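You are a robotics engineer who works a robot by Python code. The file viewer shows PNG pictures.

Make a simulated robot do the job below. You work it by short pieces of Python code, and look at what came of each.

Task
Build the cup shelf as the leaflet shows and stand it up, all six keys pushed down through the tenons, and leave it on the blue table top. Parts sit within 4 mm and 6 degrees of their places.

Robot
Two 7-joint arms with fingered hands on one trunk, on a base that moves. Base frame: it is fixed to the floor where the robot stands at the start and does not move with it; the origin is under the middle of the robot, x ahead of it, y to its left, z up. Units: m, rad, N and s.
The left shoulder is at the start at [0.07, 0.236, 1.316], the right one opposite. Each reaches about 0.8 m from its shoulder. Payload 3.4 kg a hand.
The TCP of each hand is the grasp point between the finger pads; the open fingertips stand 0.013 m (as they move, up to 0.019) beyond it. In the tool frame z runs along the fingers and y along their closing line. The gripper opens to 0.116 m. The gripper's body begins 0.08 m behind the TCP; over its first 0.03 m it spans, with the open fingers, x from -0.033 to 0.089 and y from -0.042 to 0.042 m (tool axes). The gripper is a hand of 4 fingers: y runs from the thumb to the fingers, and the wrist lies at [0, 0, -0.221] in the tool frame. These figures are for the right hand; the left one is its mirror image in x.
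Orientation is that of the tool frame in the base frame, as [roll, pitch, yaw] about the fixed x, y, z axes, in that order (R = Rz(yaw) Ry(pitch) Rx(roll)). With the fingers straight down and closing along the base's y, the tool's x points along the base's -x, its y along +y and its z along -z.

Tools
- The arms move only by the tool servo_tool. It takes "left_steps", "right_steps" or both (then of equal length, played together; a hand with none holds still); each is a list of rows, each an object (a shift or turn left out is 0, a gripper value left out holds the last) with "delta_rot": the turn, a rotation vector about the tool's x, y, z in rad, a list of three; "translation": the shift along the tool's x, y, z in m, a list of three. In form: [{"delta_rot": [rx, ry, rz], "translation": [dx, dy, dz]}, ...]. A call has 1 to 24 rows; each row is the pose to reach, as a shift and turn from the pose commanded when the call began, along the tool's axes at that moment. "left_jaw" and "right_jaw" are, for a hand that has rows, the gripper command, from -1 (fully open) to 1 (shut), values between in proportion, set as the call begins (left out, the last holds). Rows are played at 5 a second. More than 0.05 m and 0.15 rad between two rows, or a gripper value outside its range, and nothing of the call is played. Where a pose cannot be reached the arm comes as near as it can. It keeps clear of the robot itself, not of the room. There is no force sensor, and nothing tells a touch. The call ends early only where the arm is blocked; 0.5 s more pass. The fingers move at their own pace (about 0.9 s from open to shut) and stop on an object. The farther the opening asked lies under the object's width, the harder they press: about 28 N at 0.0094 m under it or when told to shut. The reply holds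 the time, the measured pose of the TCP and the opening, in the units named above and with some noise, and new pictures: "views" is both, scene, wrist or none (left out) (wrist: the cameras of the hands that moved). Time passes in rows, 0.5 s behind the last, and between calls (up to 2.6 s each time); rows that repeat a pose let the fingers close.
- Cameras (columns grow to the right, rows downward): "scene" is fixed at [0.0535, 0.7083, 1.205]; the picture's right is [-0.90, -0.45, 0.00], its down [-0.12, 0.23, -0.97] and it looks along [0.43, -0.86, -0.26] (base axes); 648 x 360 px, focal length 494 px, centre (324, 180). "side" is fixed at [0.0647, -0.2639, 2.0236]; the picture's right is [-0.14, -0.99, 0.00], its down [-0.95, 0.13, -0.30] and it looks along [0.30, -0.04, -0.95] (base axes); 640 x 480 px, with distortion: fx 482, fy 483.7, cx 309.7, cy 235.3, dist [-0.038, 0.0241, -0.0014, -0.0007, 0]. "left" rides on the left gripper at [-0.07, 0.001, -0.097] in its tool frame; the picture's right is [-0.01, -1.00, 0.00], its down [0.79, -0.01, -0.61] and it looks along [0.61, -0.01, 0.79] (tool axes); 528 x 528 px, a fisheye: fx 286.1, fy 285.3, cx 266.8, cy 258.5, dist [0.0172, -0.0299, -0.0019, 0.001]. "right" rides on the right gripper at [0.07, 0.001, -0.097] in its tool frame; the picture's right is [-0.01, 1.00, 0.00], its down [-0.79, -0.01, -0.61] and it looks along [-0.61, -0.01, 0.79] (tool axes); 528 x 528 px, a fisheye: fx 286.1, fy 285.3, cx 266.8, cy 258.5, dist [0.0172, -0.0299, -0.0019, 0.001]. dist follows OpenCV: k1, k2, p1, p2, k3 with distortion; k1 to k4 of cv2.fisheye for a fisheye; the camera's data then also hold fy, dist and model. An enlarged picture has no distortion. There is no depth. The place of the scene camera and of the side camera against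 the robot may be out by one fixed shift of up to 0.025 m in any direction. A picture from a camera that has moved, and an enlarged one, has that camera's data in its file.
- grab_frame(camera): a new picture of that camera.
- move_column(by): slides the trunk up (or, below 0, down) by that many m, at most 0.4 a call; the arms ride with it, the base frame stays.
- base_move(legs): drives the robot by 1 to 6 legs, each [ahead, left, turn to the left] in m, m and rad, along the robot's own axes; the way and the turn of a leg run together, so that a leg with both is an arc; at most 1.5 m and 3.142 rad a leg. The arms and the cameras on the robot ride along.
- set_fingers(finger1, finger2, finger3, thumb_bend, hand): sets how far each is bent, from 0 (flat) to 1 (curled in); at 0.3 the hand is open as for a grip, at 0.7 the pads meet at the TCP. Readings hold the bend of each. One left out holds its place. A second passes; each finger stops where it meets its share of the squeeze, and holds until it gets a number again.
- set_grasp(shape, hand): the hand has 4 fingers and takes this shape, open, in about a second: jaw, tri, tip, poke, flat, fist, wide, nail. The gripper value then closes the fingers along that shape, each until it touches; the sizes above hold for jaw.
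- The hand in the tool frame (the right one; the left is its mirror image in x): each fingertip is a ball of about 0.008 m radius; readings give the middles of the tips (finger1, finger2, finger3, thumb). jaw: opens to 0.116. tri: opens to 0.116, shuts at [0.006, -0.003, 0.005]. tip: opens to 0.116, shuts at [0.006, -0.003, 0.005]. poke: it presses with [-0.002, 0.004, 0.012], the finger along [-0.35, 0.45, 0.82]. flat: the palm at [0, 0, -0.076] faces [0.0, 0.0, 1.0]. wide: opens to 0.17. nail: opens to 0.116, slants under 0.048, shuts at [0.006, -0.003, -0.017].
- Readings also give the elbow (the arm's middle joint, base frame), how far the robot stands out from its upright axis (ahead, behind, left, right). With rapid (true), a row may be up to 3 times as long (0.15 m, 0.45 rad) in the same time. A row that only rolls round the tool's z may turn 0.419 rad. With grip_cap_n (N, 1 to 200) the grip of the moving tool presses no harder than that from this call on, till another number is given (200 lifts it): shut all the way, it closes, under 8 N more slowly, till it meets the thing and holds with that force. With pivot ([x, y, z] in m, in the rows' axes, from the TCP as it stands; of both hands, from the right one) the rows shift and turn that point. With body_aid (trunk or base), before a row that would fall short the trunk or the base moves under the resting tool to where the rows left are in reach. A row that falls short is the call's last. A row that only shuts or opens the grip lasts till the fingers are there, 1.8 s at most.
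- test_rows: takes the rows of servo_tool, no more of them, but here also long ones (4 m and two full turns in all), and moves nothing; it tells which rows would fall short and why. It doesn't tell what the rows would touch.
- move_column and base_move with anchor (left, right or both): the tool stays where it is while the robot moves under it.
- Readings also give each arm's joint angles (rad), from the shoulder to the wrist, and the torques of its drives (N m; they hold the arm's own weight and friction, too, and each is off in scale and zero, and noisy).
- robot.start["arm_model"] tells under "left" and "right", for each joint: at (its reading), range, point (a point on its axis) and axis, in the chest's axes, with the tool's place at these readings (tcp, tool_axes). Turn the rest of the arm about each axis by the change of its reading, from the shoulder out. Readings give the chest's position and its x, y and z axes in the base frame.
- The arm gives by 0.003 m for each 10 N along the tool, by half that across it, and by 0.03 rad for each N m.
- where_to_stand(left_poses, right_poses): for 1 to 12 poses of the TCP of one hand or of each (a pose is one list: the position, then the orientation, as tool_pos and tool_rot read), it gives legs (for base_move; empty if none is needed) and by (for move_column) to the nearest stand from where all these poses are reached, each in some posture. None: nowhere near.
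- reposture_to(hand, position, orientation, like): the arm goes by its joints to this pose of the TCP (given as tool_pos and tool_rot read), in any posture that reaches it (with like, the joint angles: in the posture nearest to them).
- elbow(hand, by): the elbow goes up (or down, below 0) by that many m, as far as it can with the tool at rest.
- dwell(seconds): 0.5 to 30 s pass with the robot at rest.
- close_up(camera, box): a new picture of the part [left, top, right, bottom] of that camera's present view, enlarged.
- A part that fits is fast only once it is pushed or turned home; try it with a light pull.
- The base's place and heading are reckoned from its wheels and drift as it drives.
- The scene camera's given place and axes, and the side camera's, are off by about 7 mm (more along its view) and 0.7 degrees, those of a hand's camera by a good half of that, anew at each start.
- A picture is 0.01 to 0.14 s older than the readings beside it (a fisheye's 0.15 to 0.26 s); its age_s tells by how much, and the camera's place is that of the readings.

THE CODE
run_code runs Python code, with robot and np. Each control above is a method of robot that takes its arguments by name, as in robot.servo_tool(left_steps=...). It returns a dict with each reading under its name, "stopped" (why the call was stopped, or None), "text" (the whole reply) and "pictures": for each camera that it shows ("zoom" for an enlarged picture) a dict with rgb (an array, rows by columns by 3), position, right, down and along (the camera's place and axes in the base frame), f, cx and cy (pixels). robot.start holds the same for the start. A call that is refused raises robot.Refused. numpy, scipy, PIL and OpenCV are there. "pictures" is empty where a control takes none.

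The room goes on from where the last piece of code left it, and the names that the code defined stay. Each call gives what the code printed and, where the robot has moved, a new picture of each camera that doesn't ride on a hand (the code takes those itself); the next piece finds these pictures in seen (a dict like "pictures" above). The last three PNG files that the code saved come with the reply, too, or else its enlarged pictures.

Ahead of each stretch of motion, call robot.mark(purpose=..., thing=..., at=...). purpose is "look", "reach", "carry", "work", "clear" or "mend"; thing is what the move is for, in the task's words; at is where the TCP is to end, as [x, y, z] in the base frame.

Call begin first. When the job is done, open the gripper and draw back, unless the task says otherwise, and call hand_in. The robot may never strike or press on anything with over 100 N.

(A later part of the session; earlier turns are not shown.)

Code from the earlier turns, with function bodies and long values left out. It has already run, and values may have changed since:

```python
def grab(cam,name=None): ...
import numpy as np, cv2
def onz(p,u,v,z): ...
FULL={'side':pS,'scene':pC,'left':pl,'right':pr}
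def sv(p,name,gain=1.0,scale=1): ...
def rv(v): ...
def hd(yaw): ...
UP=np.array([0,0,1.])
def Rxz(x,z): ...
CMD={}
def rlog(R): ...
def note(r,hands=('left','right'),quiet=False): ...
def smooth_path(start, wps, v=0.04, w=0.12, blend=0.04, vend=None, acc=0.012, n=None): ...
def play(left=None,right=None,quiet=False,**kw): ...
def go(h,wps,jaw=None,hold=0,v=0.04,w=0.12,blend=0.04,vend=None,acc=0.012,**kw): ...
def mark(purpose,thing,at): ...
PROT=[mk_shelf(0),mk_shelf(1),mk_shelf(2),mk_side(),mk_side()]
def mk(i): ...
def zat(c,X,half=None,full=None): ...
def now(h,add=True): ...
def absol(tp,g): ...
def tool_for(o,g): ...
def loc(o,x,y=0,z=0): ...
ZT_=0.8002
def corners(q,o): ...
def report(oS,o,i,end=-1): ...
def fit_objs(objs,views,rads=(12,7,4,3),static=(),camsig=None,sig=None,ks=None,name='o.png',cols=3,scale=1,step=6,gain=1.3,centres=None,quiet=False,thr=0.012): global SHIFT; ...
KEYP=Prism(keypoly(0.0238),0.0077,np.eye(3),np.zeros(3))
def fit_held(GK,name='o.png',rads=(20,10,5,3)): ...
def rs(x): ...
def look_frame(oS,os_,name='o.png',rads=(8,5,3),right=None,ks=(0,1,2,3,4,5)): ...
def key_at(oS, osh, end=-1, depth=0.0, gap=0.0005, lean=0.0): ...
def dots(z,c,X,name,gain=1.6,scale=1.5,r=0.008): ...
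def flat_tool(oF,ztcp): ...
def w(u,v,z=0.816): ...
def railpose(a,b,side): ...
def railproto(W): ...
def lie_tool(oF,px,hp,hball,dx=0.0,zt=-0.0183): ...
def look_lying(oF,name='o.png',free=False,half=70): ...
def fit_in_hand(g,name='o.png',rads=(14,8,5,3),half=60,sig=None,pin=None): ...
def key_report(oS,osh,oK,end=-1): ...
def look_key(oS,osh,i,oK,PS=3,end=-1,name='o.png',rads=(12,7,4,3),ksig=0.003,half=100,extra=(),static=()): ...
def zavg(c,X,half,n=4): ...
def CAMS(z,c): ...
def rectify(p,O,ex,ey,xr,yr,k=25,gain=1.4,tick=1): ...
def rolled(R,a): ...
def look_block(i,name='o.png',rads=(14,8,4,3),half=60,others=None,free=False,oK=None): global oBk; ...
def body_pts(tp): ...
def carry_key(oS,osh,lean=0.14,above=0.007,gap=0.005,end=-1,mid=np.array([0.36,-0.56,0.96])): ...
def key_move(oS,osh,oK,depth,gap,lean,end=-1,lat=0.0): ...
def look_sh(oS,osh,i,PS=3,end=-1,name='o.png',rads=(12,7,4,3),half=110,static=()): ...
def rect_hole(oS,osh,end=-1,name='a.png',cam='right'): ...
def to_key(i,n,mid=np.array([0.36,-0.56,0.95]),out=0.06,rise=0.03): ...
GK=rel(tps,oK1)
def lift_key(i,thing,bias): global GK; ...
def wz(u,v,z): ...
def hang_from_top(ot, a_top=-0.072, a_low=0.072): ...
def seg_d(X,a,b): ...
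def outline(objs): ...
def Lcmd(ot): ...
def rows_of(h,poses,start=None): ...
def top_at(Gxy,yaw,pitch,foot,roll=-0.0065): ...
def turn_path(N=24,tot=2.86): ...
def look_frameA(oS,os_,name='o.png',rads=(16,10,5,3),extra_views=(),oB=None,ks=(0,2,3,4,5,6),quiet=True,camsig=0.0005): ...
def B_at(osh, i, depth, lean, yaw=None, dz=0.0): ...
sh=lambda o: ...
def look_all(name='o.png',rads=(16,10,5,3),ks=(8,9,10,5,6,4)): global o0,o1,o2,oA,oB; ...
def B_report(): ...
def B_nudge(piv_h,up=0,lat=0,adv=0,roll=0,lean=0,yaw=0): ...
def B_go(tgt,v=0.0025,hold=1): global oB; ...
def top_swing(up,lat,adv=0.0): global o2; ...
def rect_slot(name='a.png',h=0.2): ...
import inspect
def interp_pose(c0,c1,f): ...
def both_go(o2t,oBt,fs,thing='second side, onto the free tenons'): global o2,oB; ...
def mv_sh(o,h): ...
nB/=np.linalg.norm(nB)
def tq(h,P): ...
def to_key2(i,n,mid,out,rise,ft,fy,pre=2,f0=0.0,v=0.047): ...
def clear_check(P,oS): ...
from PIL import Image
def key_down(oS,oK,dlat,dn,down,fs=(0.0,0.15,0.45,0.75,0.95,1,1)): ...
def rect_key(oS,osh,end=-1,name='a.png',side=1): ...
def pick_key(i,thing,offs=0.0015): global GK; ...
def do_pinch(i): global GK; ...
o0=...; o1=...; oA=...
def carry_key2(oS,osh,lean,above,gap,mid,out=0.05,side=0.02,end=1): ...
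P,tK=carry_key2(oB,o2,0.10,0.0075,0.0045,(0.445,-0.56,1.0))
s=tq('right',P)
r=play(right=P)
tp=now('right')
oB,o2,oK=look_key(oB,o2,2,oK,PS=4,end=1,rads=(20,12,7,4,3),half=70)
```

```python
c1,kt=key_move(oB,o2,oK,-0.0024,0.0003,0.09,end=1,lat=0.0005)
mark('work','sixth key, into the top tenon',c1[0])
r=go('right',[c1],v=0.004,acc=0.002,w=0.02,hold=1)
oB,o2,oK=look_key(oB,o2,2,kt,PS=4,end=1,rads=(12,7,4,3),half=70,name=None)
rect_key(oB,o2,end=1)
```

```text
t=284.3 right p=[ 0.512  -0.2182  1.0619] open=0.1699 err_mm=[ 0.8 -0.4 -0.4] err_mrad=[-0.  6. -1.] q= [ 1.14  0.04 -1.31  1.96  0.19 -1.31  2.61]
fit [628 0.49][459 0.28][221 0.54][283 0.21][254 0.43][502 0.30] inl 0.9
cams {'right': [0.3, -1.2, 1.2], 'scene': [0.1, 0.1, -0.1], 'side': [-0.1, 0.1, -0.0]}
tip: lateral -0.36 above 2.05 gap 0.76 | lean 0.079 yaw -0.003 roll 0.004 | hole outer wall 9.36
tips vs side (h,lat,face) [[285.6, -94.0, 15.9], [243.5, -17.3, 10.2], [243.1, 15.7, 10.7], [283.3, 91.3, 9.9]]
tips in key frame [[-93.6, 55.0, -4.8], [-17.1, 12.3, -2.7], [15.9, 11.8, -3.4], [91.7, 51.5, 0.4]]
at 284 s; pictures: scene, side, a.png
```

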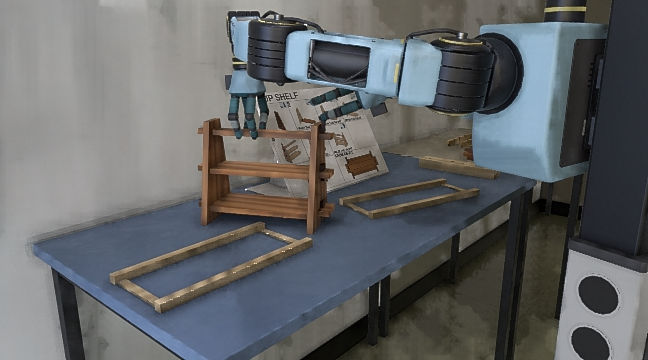

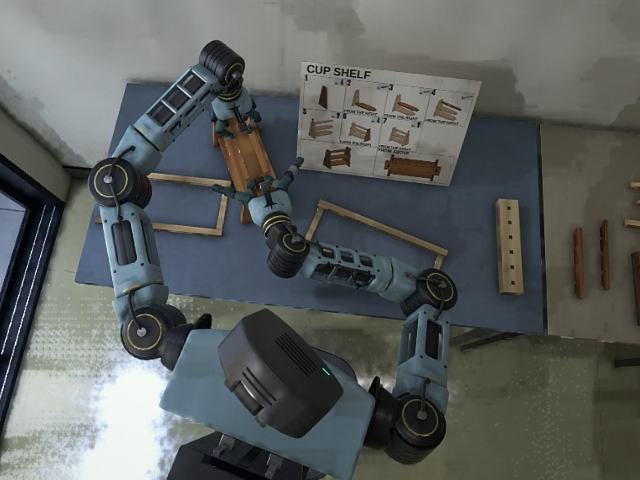

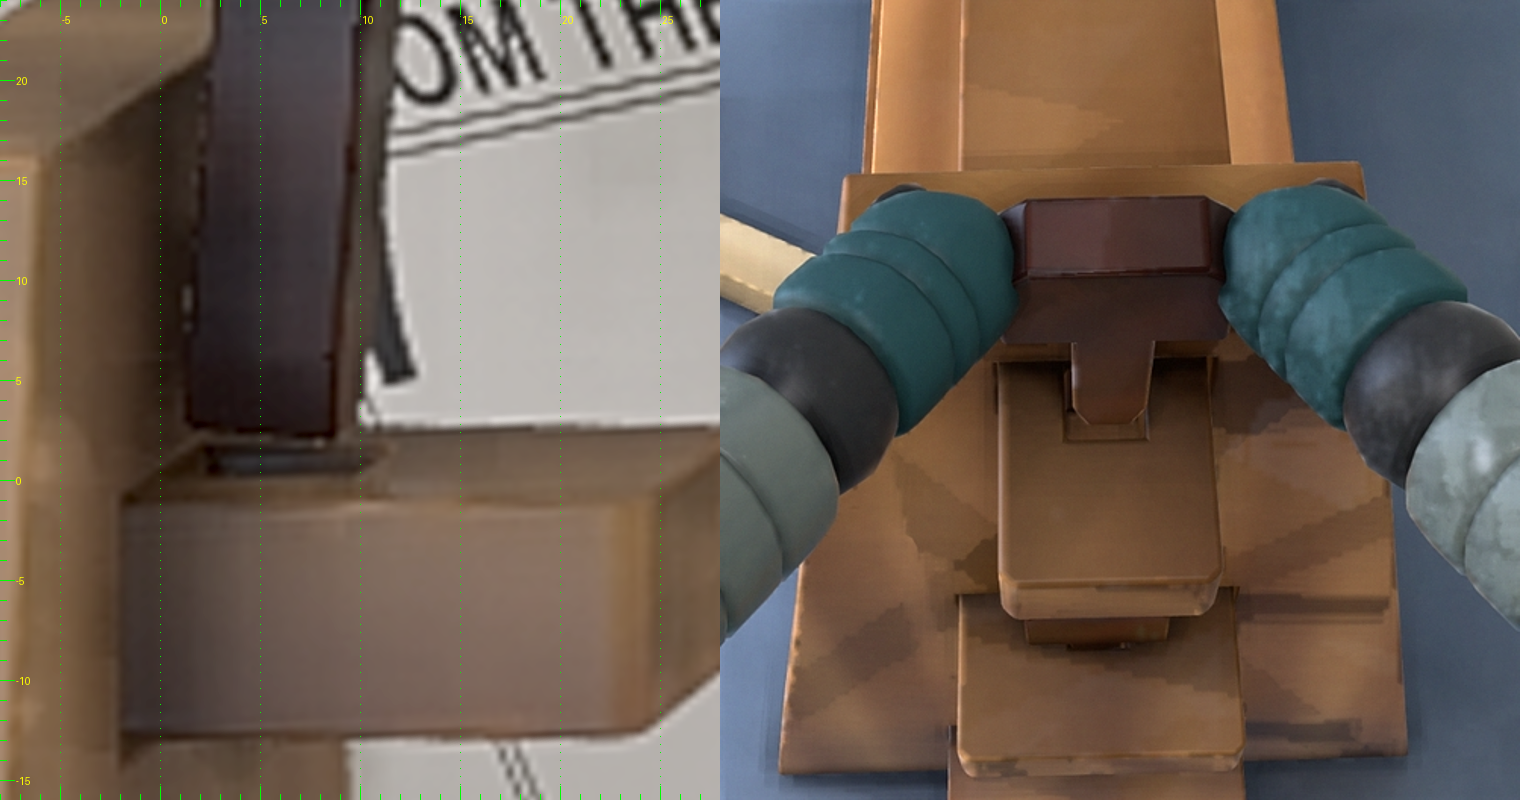

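```python
oK=key_down(oB,oK,0.0004,0.0,0.0078,fs=(0.05,0.22,0.5,0.77,0.95,1,1))
oB,o2,oK=look_key(oB,o2,2,oK,PS=4,end=1,rads=(12,7,4,3),half=70,name=None)
rect_key(oB,o2,end=1)
```

```text
t=285.8 right p=[ 0.5111 -0.2183  1.0542] open=0.1699 err_mm=[-0.  -0.8 -0.3] err_mrad=[-0.  7. -0.] q= [ 1.13  0.04 -1.32  1.96  0.17 -1.3   2.62]
[[-0.0185, 0.0167, 0.0056], [-0.0194, -0.0163, 0.0045]]
fit [633 0.46][442 0.27][238 0.49][286 0.24][263 0.42][483 0.29] inl 0.9
cams {'right': [0.2, 0.5, 0.4], 'scene': [0.0, 0.0, -0.0], 'side': [-0.0, -0.1, -0.0]}
tip: lateral -0.01 above -6.30 gap 1.46 | lean 0.063 yaw 0.022 roll -0.006 | hole outer wall 9.25
tips vs side (h,lat,face) [[277.2, -93.6, 16.1], [235.2, -17.0, 10.3], [234.8, 16.0, 10.8], [275.0, 91.6, 10.0]]
tips in key frame [[-94.1, 53.9, -7.9], [-17.3, 11.9, -3.1], [15.7, 11.7, -2.9], [91.0, 52.3, 2.1]]
at 286 s; pictures: scene, side, a.png
```

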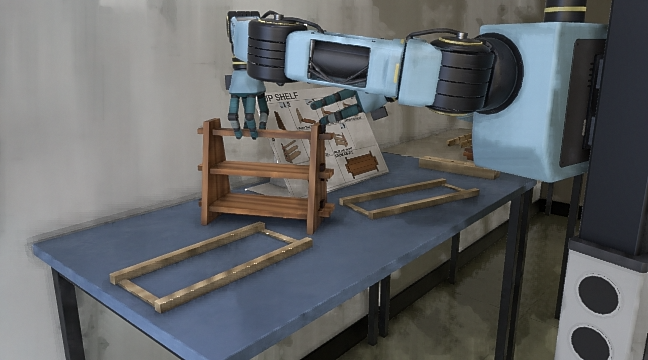

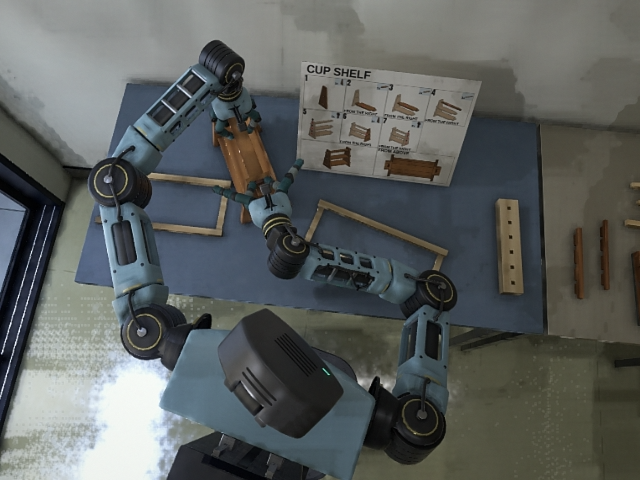

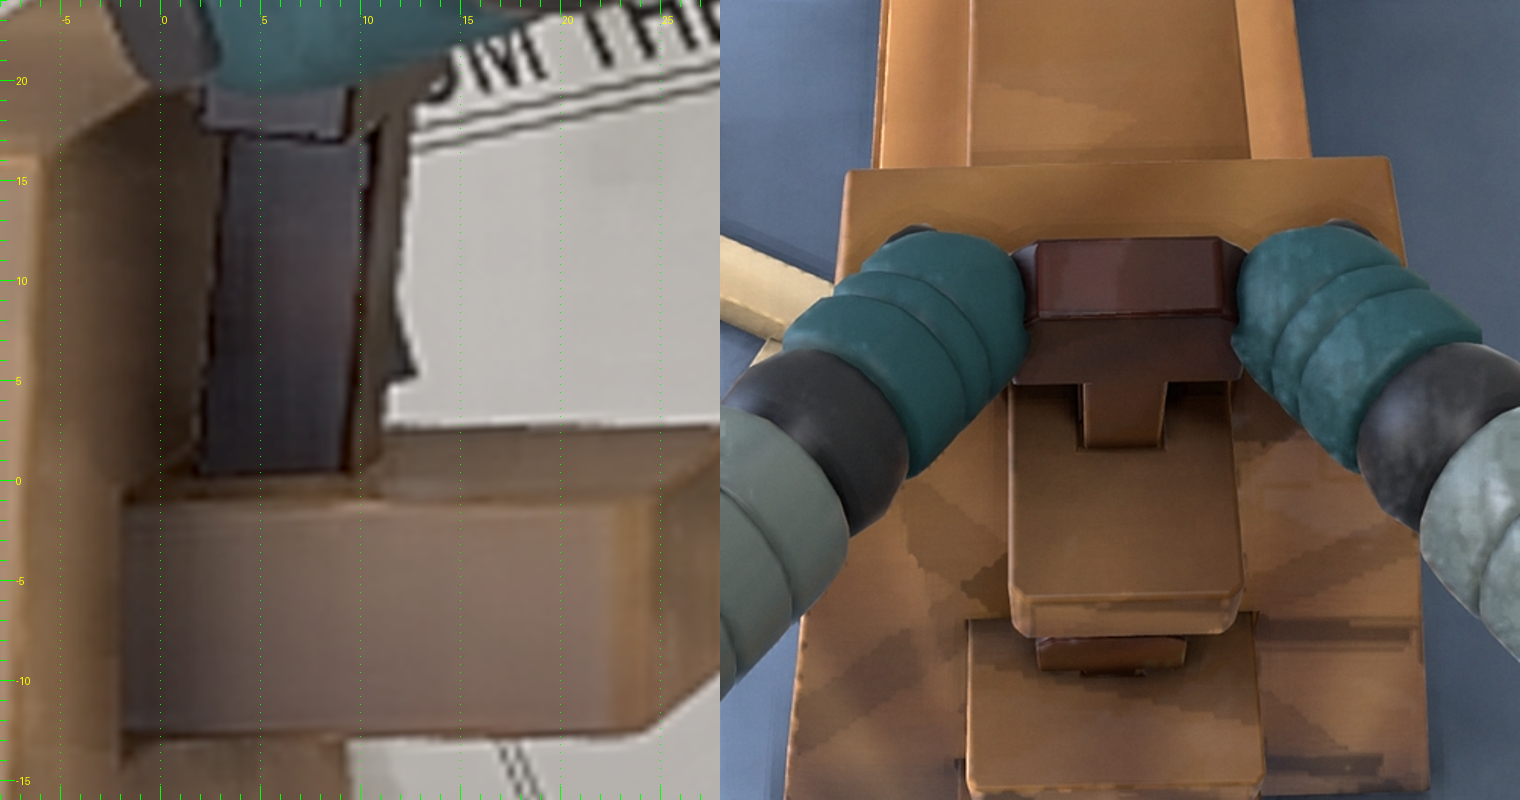

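```python
mark('clear','sixth key',CMD['right'][0])
r=robot.set_fingers(finger2=0.58,finger3=0.58,hand='right'); note(r,('right',)); print(r['right_fingertips'][1:3])
kh=key_at(oB,o2,1,depth=0.0238,gap=0.0008,lean=0.0)
oB,o2,oK=look_key(oB,o2,2,kh,PS=4,end=1,rads=(12,7,4,3),half=70,name='o.png')
rect_key(oB,o2,end=1); KB2=oK
```

```text
t=286.8 right p=[ 0.5111 -0.2183  1.0542] open=0.1699 err_mm=[-0.  -0.8 -0.3] err_mrad=[-0.  7.  1.] q= [ 1.13  0.04 -1.32  1.96  0.17 -1.3   2.62]
[[-0.0193, 0.0275, 0.0054], [-0.0193, -0.0272, 0.0042]]
fit [747 0.52][494 0.30][266 0.42][284 0.24][300 0.45][497 0.29] inl 0.9
cams {'right': [0.0, 0.5, 0.3], 'scene': [-0.0, 0.0, -0.1], 'side': [-0.0, -0.1, -0.0]}
tip: lateral -0.71 above -23.71 gap 0.52 | lean 0.004 yaw -0.003 roll -0.005 | hole outer wall 9.37
tips vs side (h,lat,face) [[277.4, -93.4, 16.2], [234.6, -27.5, 11.2], [235.1, 27.2, 11.0], [275.1, 91.8, 10.3]]
tips in key frame [[-93.5, 70.7, -11.2], [-27.5, 28.3, -6.6], [27.2, 29.0, -6.5], [91.7, 69.3, -5.8]]
at 287 s; pictures: scene, side, o.png, a.png
```

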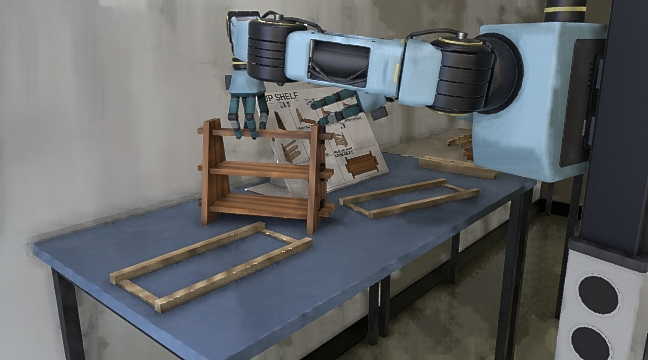

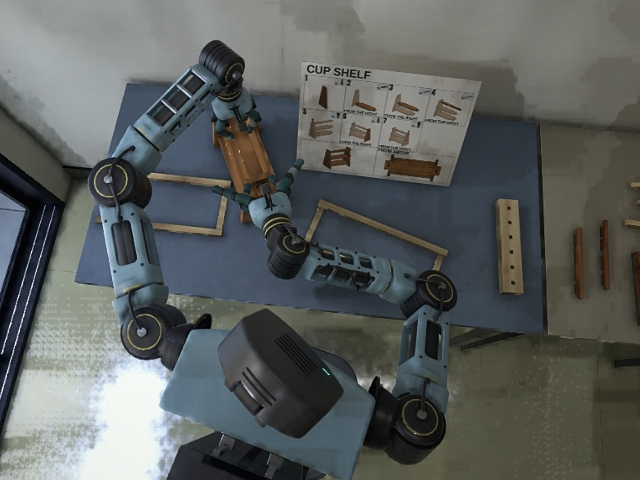

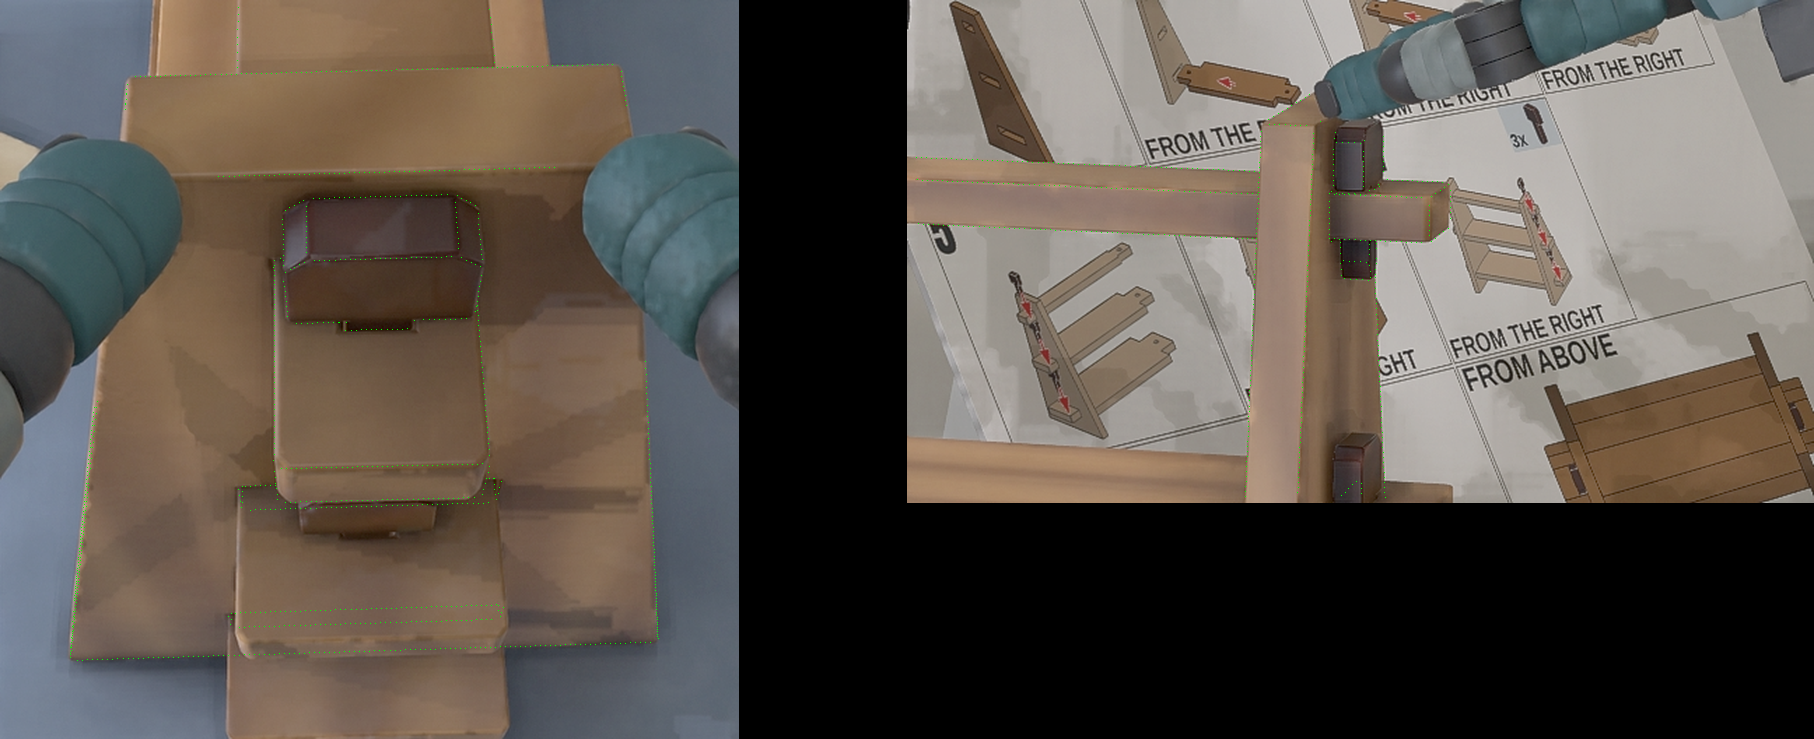

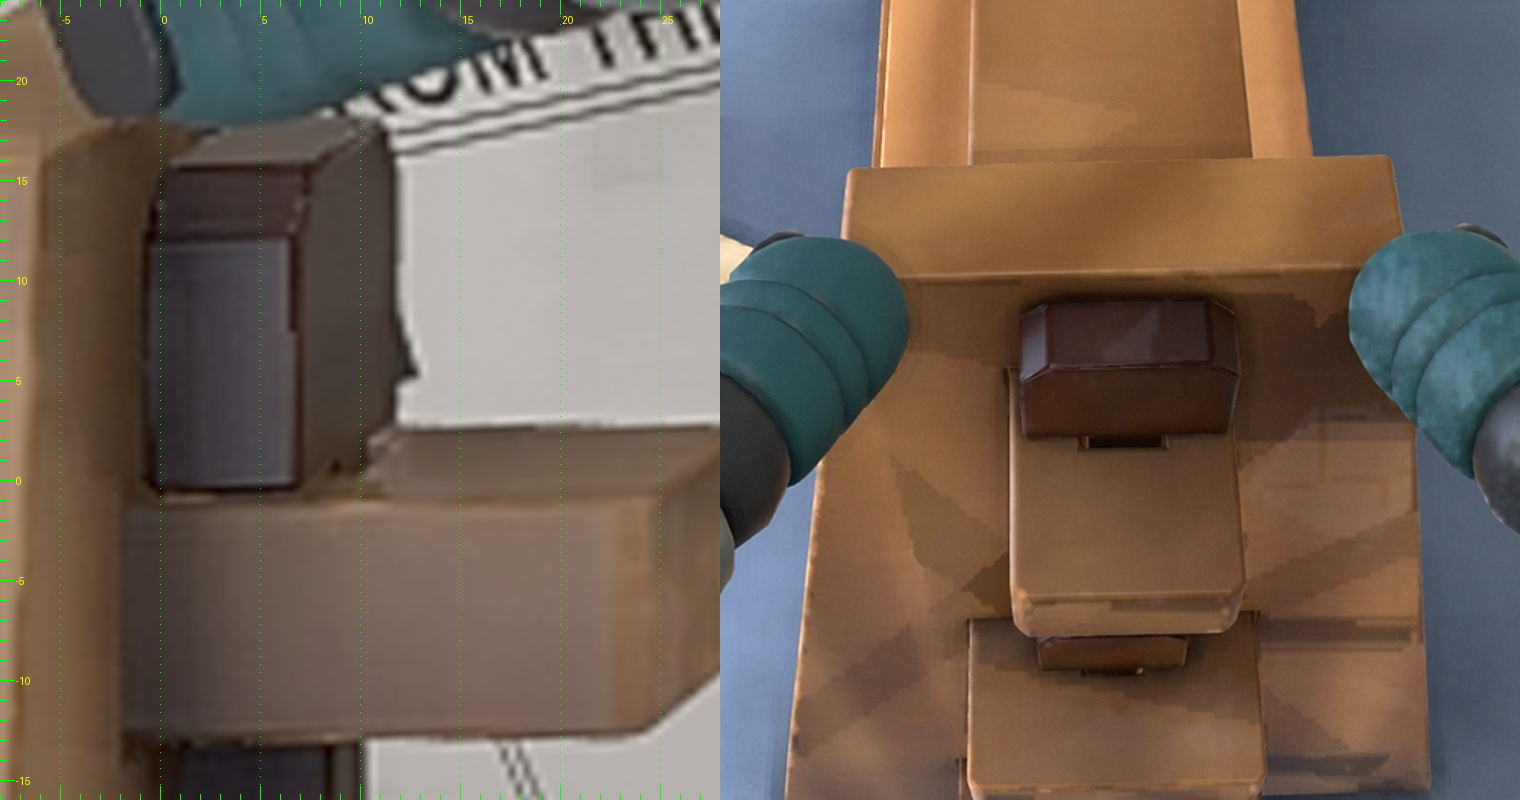

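```python
ps=seen['side']
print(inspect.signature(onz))
try:
    for uv in [(127,84),(200,92),(296,101),(540,125),(76,281)]: print(uv,np.round(onz(ps,uv,0.8),3))
except Exception as e: print(e)
cL=CMD['left']; cR=CMD['right']; ayaw=0.215; a_=hd(ayaw); l_=hd(ayaw+np.pi/2)
def left_out(s,latd,z,turn,tilt):
    zt=-UP*np.cos(tilt)+a_*np.sin(tilt); R1=Rxz(hd(ayaw-turn),zt); p1=np.r_[oA[1][:2],0]+a_*s+l_*latd+UP*z
    w1=(cL[0]+UP*0.075,cL[1])
    return [cL,cL]+smooth_path(cL,[w1,(p1,R1)],v=0.03,w=0.14,blend=0.025,acc=0.012),(p1,R1)
for args in [(0.0,0.16,1.08,1.3,0.1),(0.02,0.16,1.08,1.3,0.2),(0.04,0.16,1.08,1.2,0.3)]:
    PL,eL=left_out(*args); cam=eL[0]+eL[1]@np.array([-0.07,0,-0.097]); 
    print(args,len(PL),np.round(eL[0],3),'cam s,lat,z',np.round([(cam-oA[1])@a_,(cam-oA[1])@l_,cam[2]],3),tq('left',PL[:24])[:150])
```

```text
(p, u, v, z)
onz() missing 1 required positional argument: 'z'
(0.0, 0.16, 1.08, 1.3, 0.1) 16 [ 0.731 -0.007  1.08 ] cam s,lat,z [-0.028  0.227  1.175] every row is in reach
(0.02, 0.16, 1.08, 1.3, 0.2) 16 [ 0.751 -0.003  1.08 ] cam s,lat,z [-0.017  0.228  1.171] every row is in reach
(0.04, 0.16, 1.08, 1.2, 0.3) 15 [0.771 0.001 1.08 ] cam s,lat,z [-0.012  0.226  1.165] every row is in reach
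at 287 s; pictures: scene, side
```

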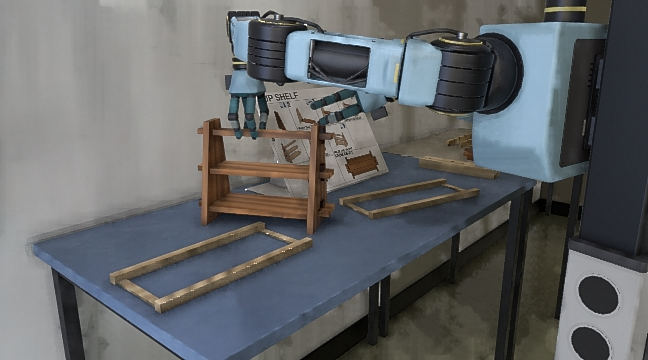

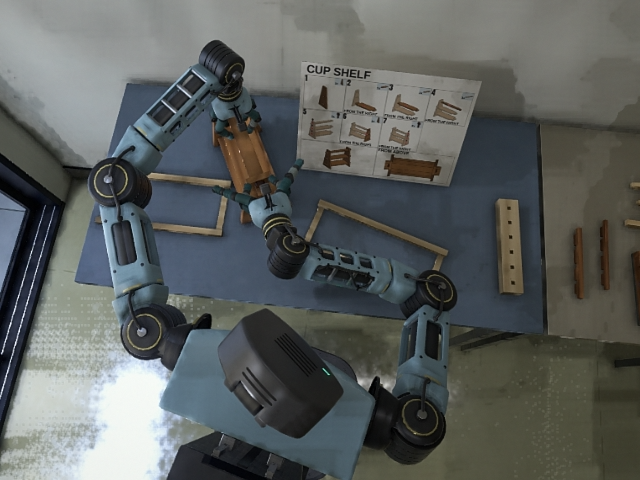

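```python
for uv in [(127,84),(200,92),(296,101),(540,125),(76,281)]: print(uv,np.round(onz(ps,uv[0],uv[1],0.8),3))
PL,eL=left_out(0.04,0.15,1.08,1.55,0.2); cam=eL[0]+eL[1]@np.array([-0.07,0,-0.097])
print(len(PL),np.round(eL[0],3),'cam s,lat,z',np.round([(cam-oA[1])@a_,(cam-oA[1])@l_,cam[2]],3),tq('left',PL[:24])[:150])
T0=np.array([[0.019,0.066,0.005],[-0.019,0.066,0.005],[-0.019,-0.066,0.005],[0.019,-0.066,0.005]])
for p,R in PL:
    X=p+T0@R.T; print(np.round(p,3),'max s',round(((X-oA[1])@a_).max(),3),'min z',round(X[:,2].min(),3),'min lat',round(((X-oA[1])@l_).min(),3))
eR=(cR[0]+nB*0.075-l_*0.13+UP*0.0,cR[1])
PR=smooth_path(cR,[(cR[0]+nB*0.045+UP*0.02,cR[1]),eR],v=0.02,w=0.1,blend=0.025,acc=0.008)
print(len(PR),np.round(eR[0],3),tq('right',PR)[:150])
```

```text
(127, 84) [0.983 0.155 0.8  ]
(200, 92) [ 0.925 -0.059  0.8  ]
(296, 101) [ 0.855 -0.335  0.8  ]
(540, 125) [ 0.681 -1.023  0.8  ]
(76, 281) [0.405 0.302 0.8  ]
17 [ 0.773 -0.008  1.08 ] cam s,lat,z [0.019 0.22  1.175] every row is in reach
[ 0.677 -0.182  1.001] max s -0.072 min z 0.995 min lat -0.066
[ 0.677 -0.182  1.001] max s -0.072 min z 0.995 min lat -0.066
[ 0.677 -0.182  1.013] max s -0.072 min z 1.007 min lat -0.066
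[ 0.677 -0.182  1.037] max s -0.072 min z 1.031 min lat -0.066
[ 0.678 -0.18   1.067] max s -0.069 min z 1.061 min lat -0.064
[ 0.686 -0.165  1.077] max s -0.049 min z 1.07 min lat -0.053
[ 0.695 -0.15   1.077] max s -0.029 min z 1.069 min lat -0.04
[ 0.704 -0.134  1.077] max s -0.01 min z 1.068 min lat -0.026
[ 0.712 -0.119  1.078] max s 0.009 min z 1.067 min lat -0.01
[ 0.721 -0.103  1.078] max s 0.026 min z 1.066 min lat 0.006
[ 0.729 -0.087  1.078] max s 0.043 min z 1.065 min lat 0.024
[ 0.738 -0.072  1.079] max s 0.058 min z 1.065 min lat 0.043
[ 0.746 -0.056  1.079] max s 0.072 min z 1.064 min lat 0.064
[ 0.755 -0.041  1.079] max s 0.084 min z 1.063 min lat 0.084
[ 0.764 -0.025  1.08 ] max s 0.096 min z 1.062 min lat 0.106
[ 0.77  -0.014  1.08 ] max s 0.103 min z 1.062 min lat 0.122
[ 0.773 -0.008  1.08 ] max s 0.106 min z 1.062 min lat 0.13
11 [ 0.466 -0.361  1.055] every row is in reach
at 287 s; pictures: scene, side
```

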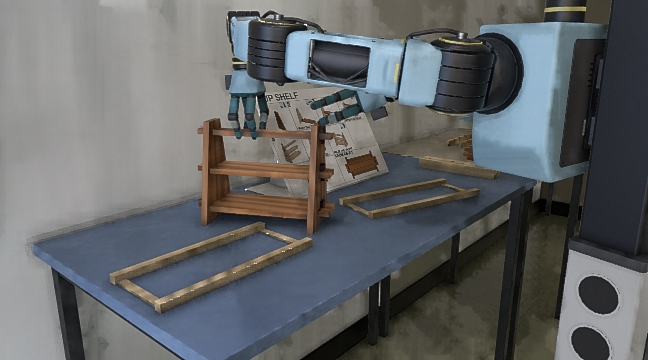

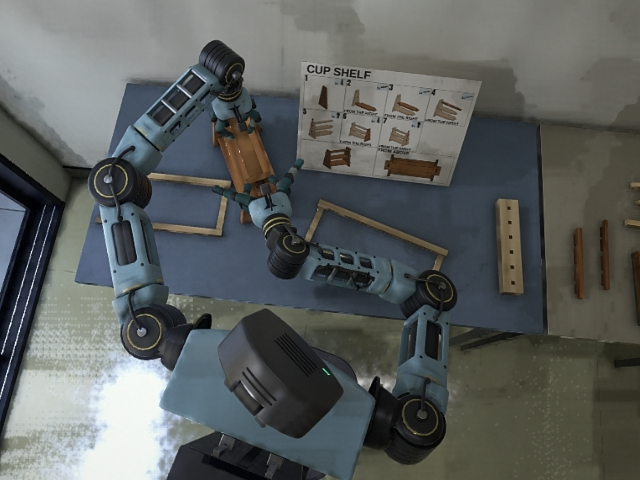

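```python
PR=smooth_path(cR,[(cR[0]+nB*0.04+UP*0.028,cR[1]),eR],v=0.018,w=0.1,blend=0.025,acc=0.012)
PL=PL+[PL[-1]]
PR=PR+[PR[-1]]*(len(PL)-len(PR))
s1=tq('left',PL); s2=tq('right',PR); print(len(PL),len(PR),s1,s2); assert 'every' in s1 and 'every' in s2
mark('clear','cup shelf',eL[0])
r=play(left=PL,right=PR,left_jaw=-1,right_jaw=-1)
print(r['left_opening'],r['right_opening'],r['right_bend'],r['stopped'])
now('left'); sv(FULL['left'],'a.png',1.4,1.6)
z=zat('left',loc(oA,0.13,0,0.01),half=90); sv(z,'b.png',1.5,1.8)
```

```text
18 18 every row is in reach every row is in reach
t=291.5 left p=[ 0.7739 -0.0088  1.0801] open=0.1142 err_mm=[ 1.2 -0.4  0.1] err_mrad=[-1. -1. -1.] q= [ 1.9   0.92 -1.6   0.87 -1.7   1.72  0.66]
t=291.5 right p=[ 0.4648 -0.3614  1.0541] open=0.1160 err_mm=[-0.8 -0.8 -0.4] err_mrad=[-0.  7.  1.] q= [ 1.04  0.61 -1.16  2.31  0.37 -1.11  2.5 ]
0.1142 0.116 [0.3, 0.3, 0.3, 0.27] None
at 291 s; pictures: scene, side, a.png, b.png
```

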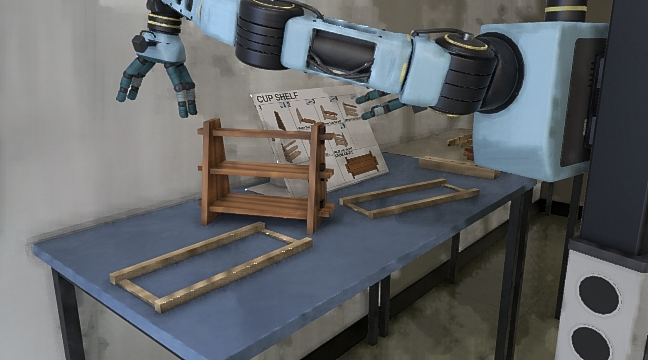

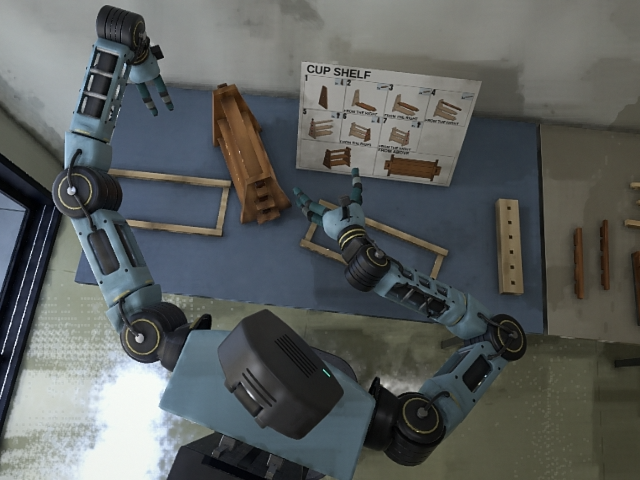

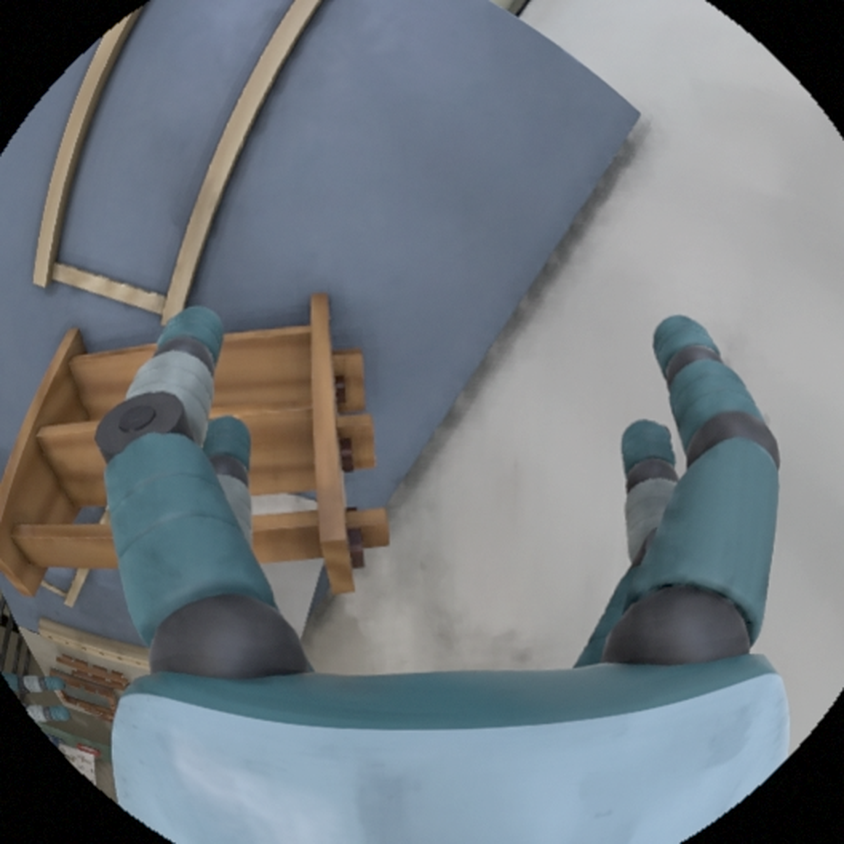

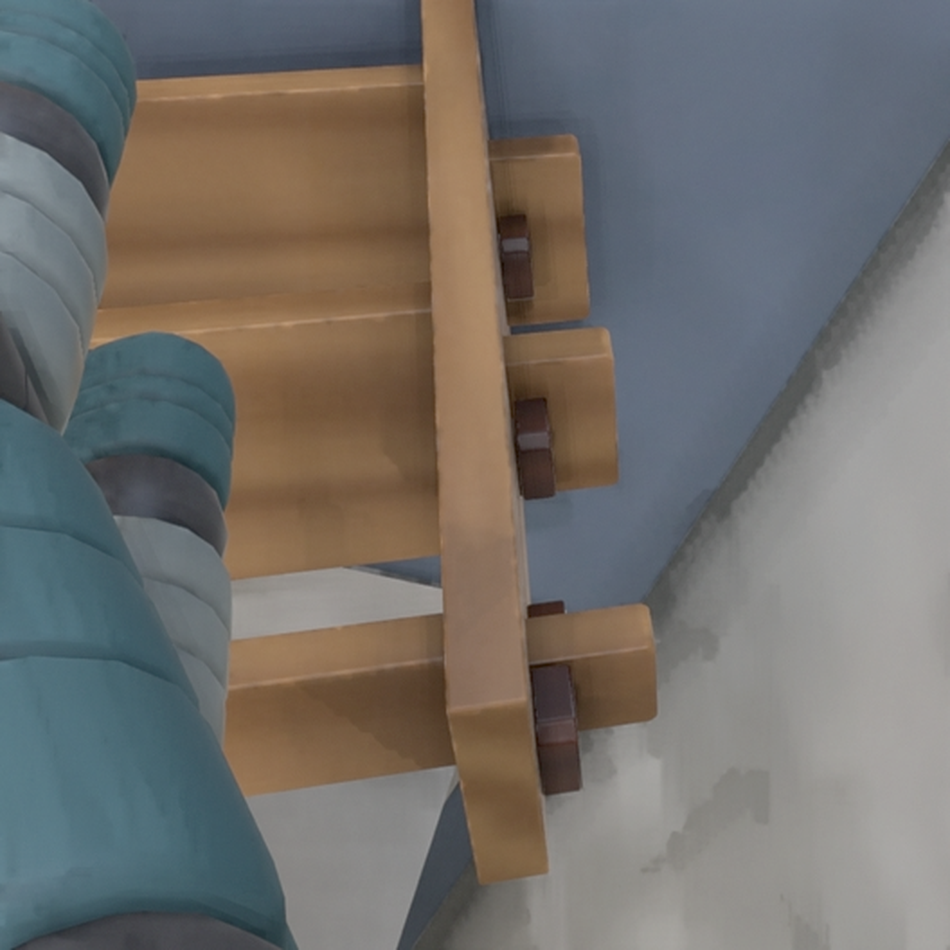

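```python
now('right')
osh=[o0,o1,o2]
KA=[key_at(oA,o,-1,depth=0.0238,gap=0.0004) for o in osh]; KB=[key_at(oB,o,1,depth=0.0238,gap=0.0005) for o in osh]
vs=[('left',zat('left',loc(oA,0.19,0,0.01),half=44)),('left',zat('left',loc(oA,0.075,0,0.01),half=44)),('scene',zat('scene',loc(oB,0.165,0,0.0),half=54)),('scene',zat('scene',loc(oB,0.05,0,0.0),half=54)),
    ('side',zat('side',loc(oB,0.1),half=53)),('side',zat('side',loc(oA,0.1),half=53)),('scene',zat('scene',loc(oA,0.17,0,-0.02))),('scene',zat('scene',loc(oA,0.05,0,-0.02))),('left',zat('left',loc(oA,0.13,0,0.01),half=90))]
objs=[(PROT[3],oA),(PROT[4],oB)]+[(PROT[i],osh[i]) for i in range(3)]+[(KEYP,k) for k in KA+KB]
cen=[loc(oA,0.11),loc(oB,0.11)]+[o[1] for o in osh]+[k[1] for k in KA+KB]
out=fit_objs(objs,vs,rads=(14,8,5,3),ks=[0,1,2,3,4,5],name='o.png',camsig=0.0007,centres=cen,quiet=True,sig=[np.array([0.02]*3+[0.003]*3)]*5+[np.array([0.03]*3+[0.003]*3)]*6)
fA,fB=out[0],out[1]; fS=out[2:5]; fKA=out[5:8]; fKB=out[8:11]
print('A lean',-fA[0][2,2],'B lean',-fB[0][2,2],'feet',(corners(PROT[3],fA)[:,2].min()-ZT_)*1000,(corners(PROT[4],fB)[:,2].min()-ZT_)*1000)
print('B in A frame (up,lat,out) mm',np.round((fB[1]-fA[1])@fA[0]*1000,1),'top',np.round((loc(fB,0.226)-loc(fA,0.226))@fA[0]*1000,1),'nominal 0,0,-244')
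for i in range(3):
    print('shelf',i,end=' '); report(fA,fS[i],i)
for i in range(3):
    print('key A',i,end=' '); key_report(fA,fS[i],fKA[i],-1)
for i in range(3):
    print('key B',i,end=' '); key_report(fB,fS[i],fKB[i],1)
```

```text
fit [573 0.52][643 0.57][598 0.42][493 0.30][744 0.29][674 0.31][538 0.32][526 0.32][602 0.41] inl 0.91
cams {'left': [-0.9, 0.1, -0.6], 'scene': [0.1, -0.1, -0.0], 'side': [-0.0, -0.1, 0.2]}
A lean 0.001070415694093581 B lean 0.0018896080472019798 feet -0.3148811631241699 -0.4814976707097074
B in A frame (up,lat,out) mm [  -0.4   -0.8 -244.5] top [  -0.4   -0.8 -245.2] nominal 0,0,-244
shelf 0 tenon tip: out/left/up mm [ 0.35  0.62 -0.38]  roll/pitch/yaw mrad [-0.4  1.1 -6.8]
shelf 1 tenon tip: out/left/up mm [ 0.39  0.27 -0.32]  roll/pitch/yaw mrad [-0.8  0.6 -6.7]
shelf 2 tenon tip: out/left/up mm [ 1.17 -0.55 -0.34]  roll/pitch/yaw mrad [-3.6  1.2 -2.7]
key A 0 tip: lateral 0.75 above -24.39 gap 1.36 | lean -0.007 yaw -0.005 roll 0.010 | hole outer wall 9.15
key A 1 tip: lateral -0.08 above -23.84 gap 1.75 | lean -0.028 yaw 0.022 roll -0.005 | hole outer wall 9.11
key A 2 tip: lateral 0.39 above -23.69 gap 0.42 | lean -0.001 yaw 0.002 roll 0.029 | hole outer wall 8.33
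key B 0 tip: lateral 0.22 above -23.46 gap 0.33 | lean 0.005 yaw -0.006 roll -0.005 | hole outer wall 9.23
key B 1 tip: lateral -0.30 above -23.67 gap -0.07 | lean 0.017 yaw -0.015 roll -0.006 | hole outer wall 9.02
key B 2 tip: lateral -0.50 above -23.58 gap 0.73 | lean -0.008 yaw -0.005 roll -0.009 | hole outer wall 9.55
at 291 s; pictures: o.png
```

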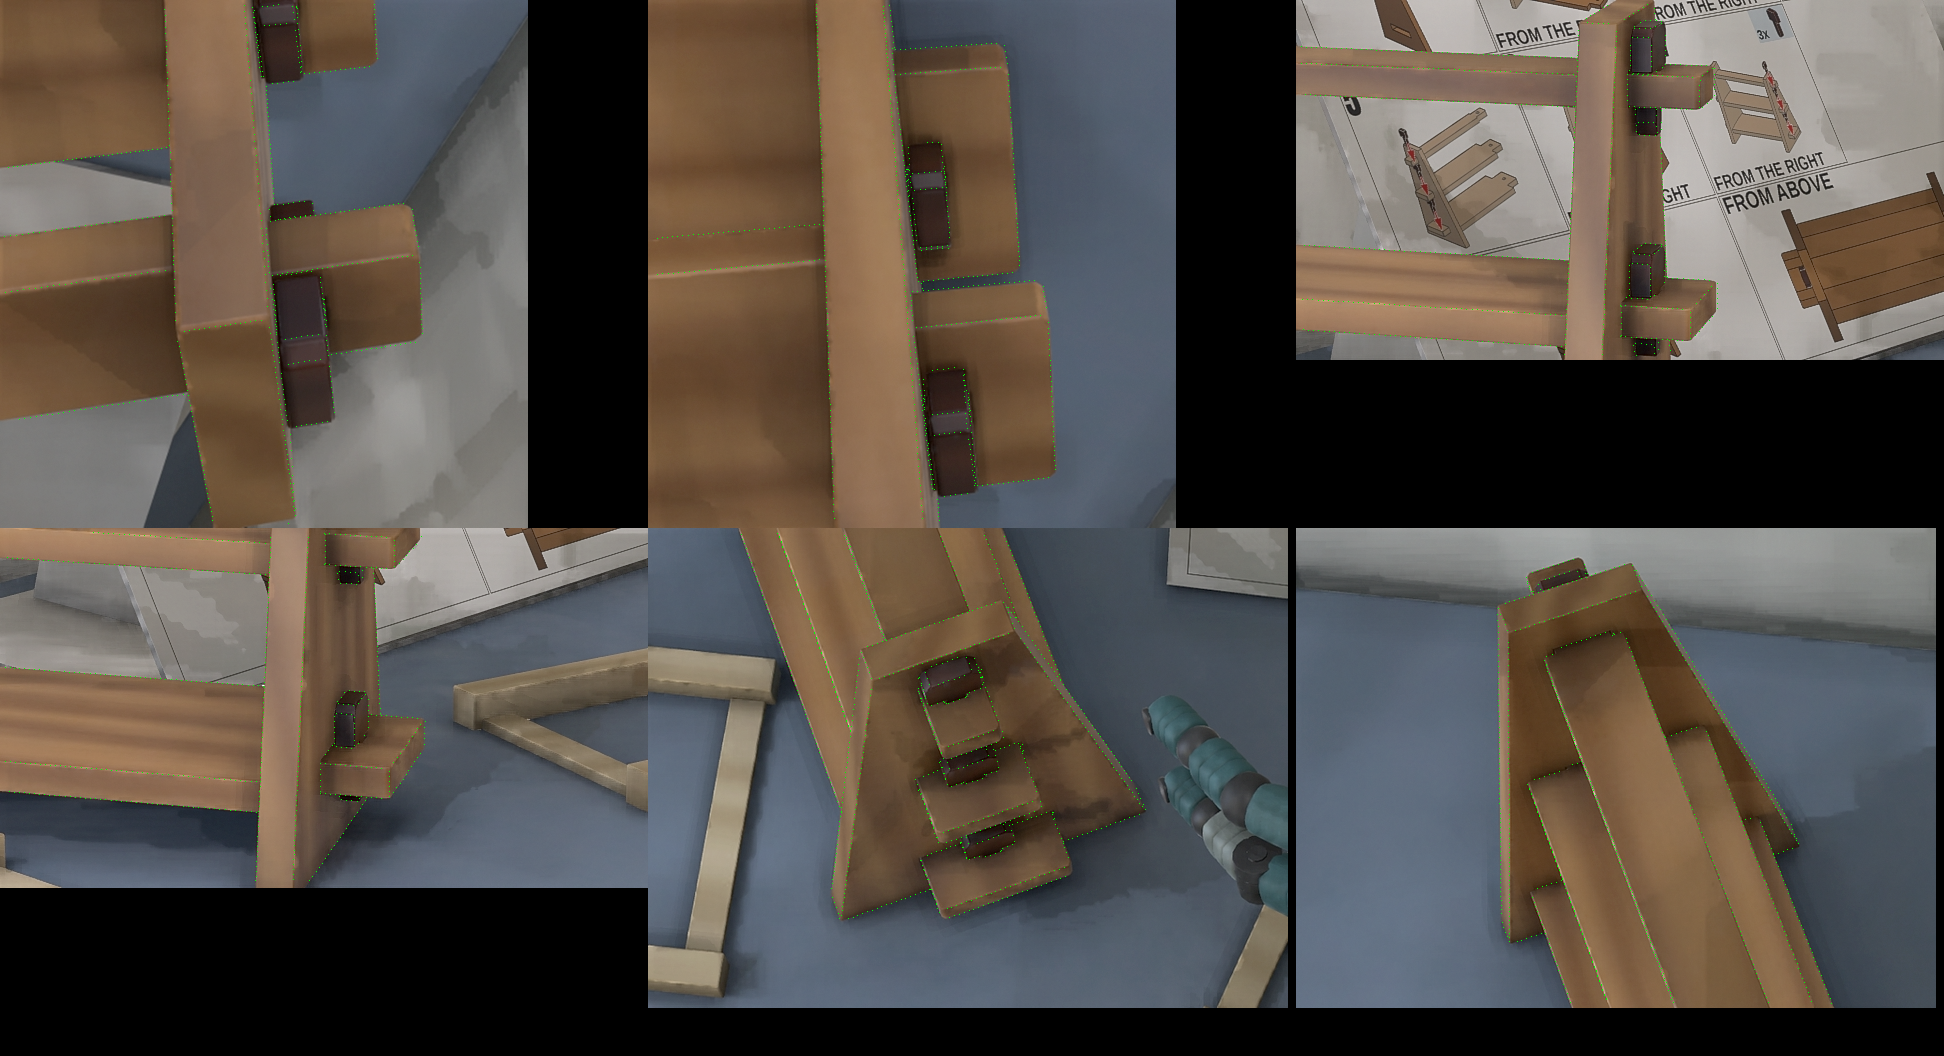

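```python
a=np.asarray(robot.start['pictures']['side']['rgb']); b=np.asarray(grab('side')['rgb'])
c=np.asarray(robot.start['pictures']['scene']['rgb']); d=np.asarray(grab('scene')['rgb'])
Image.fromarray(np.hstack([a[40:380],b[40:380]]).astype(np.uint8)).resize((1920,510),Image.BICUBIC).save('a.png')
Image.fromarray(((a.astype(float)+b)/2).astype(np.uint8)[40:380]).resize((1600,850),Image.BICUBIC).save('b.png')
```

```text
at 291 s; pictures: a.png, b.png
```

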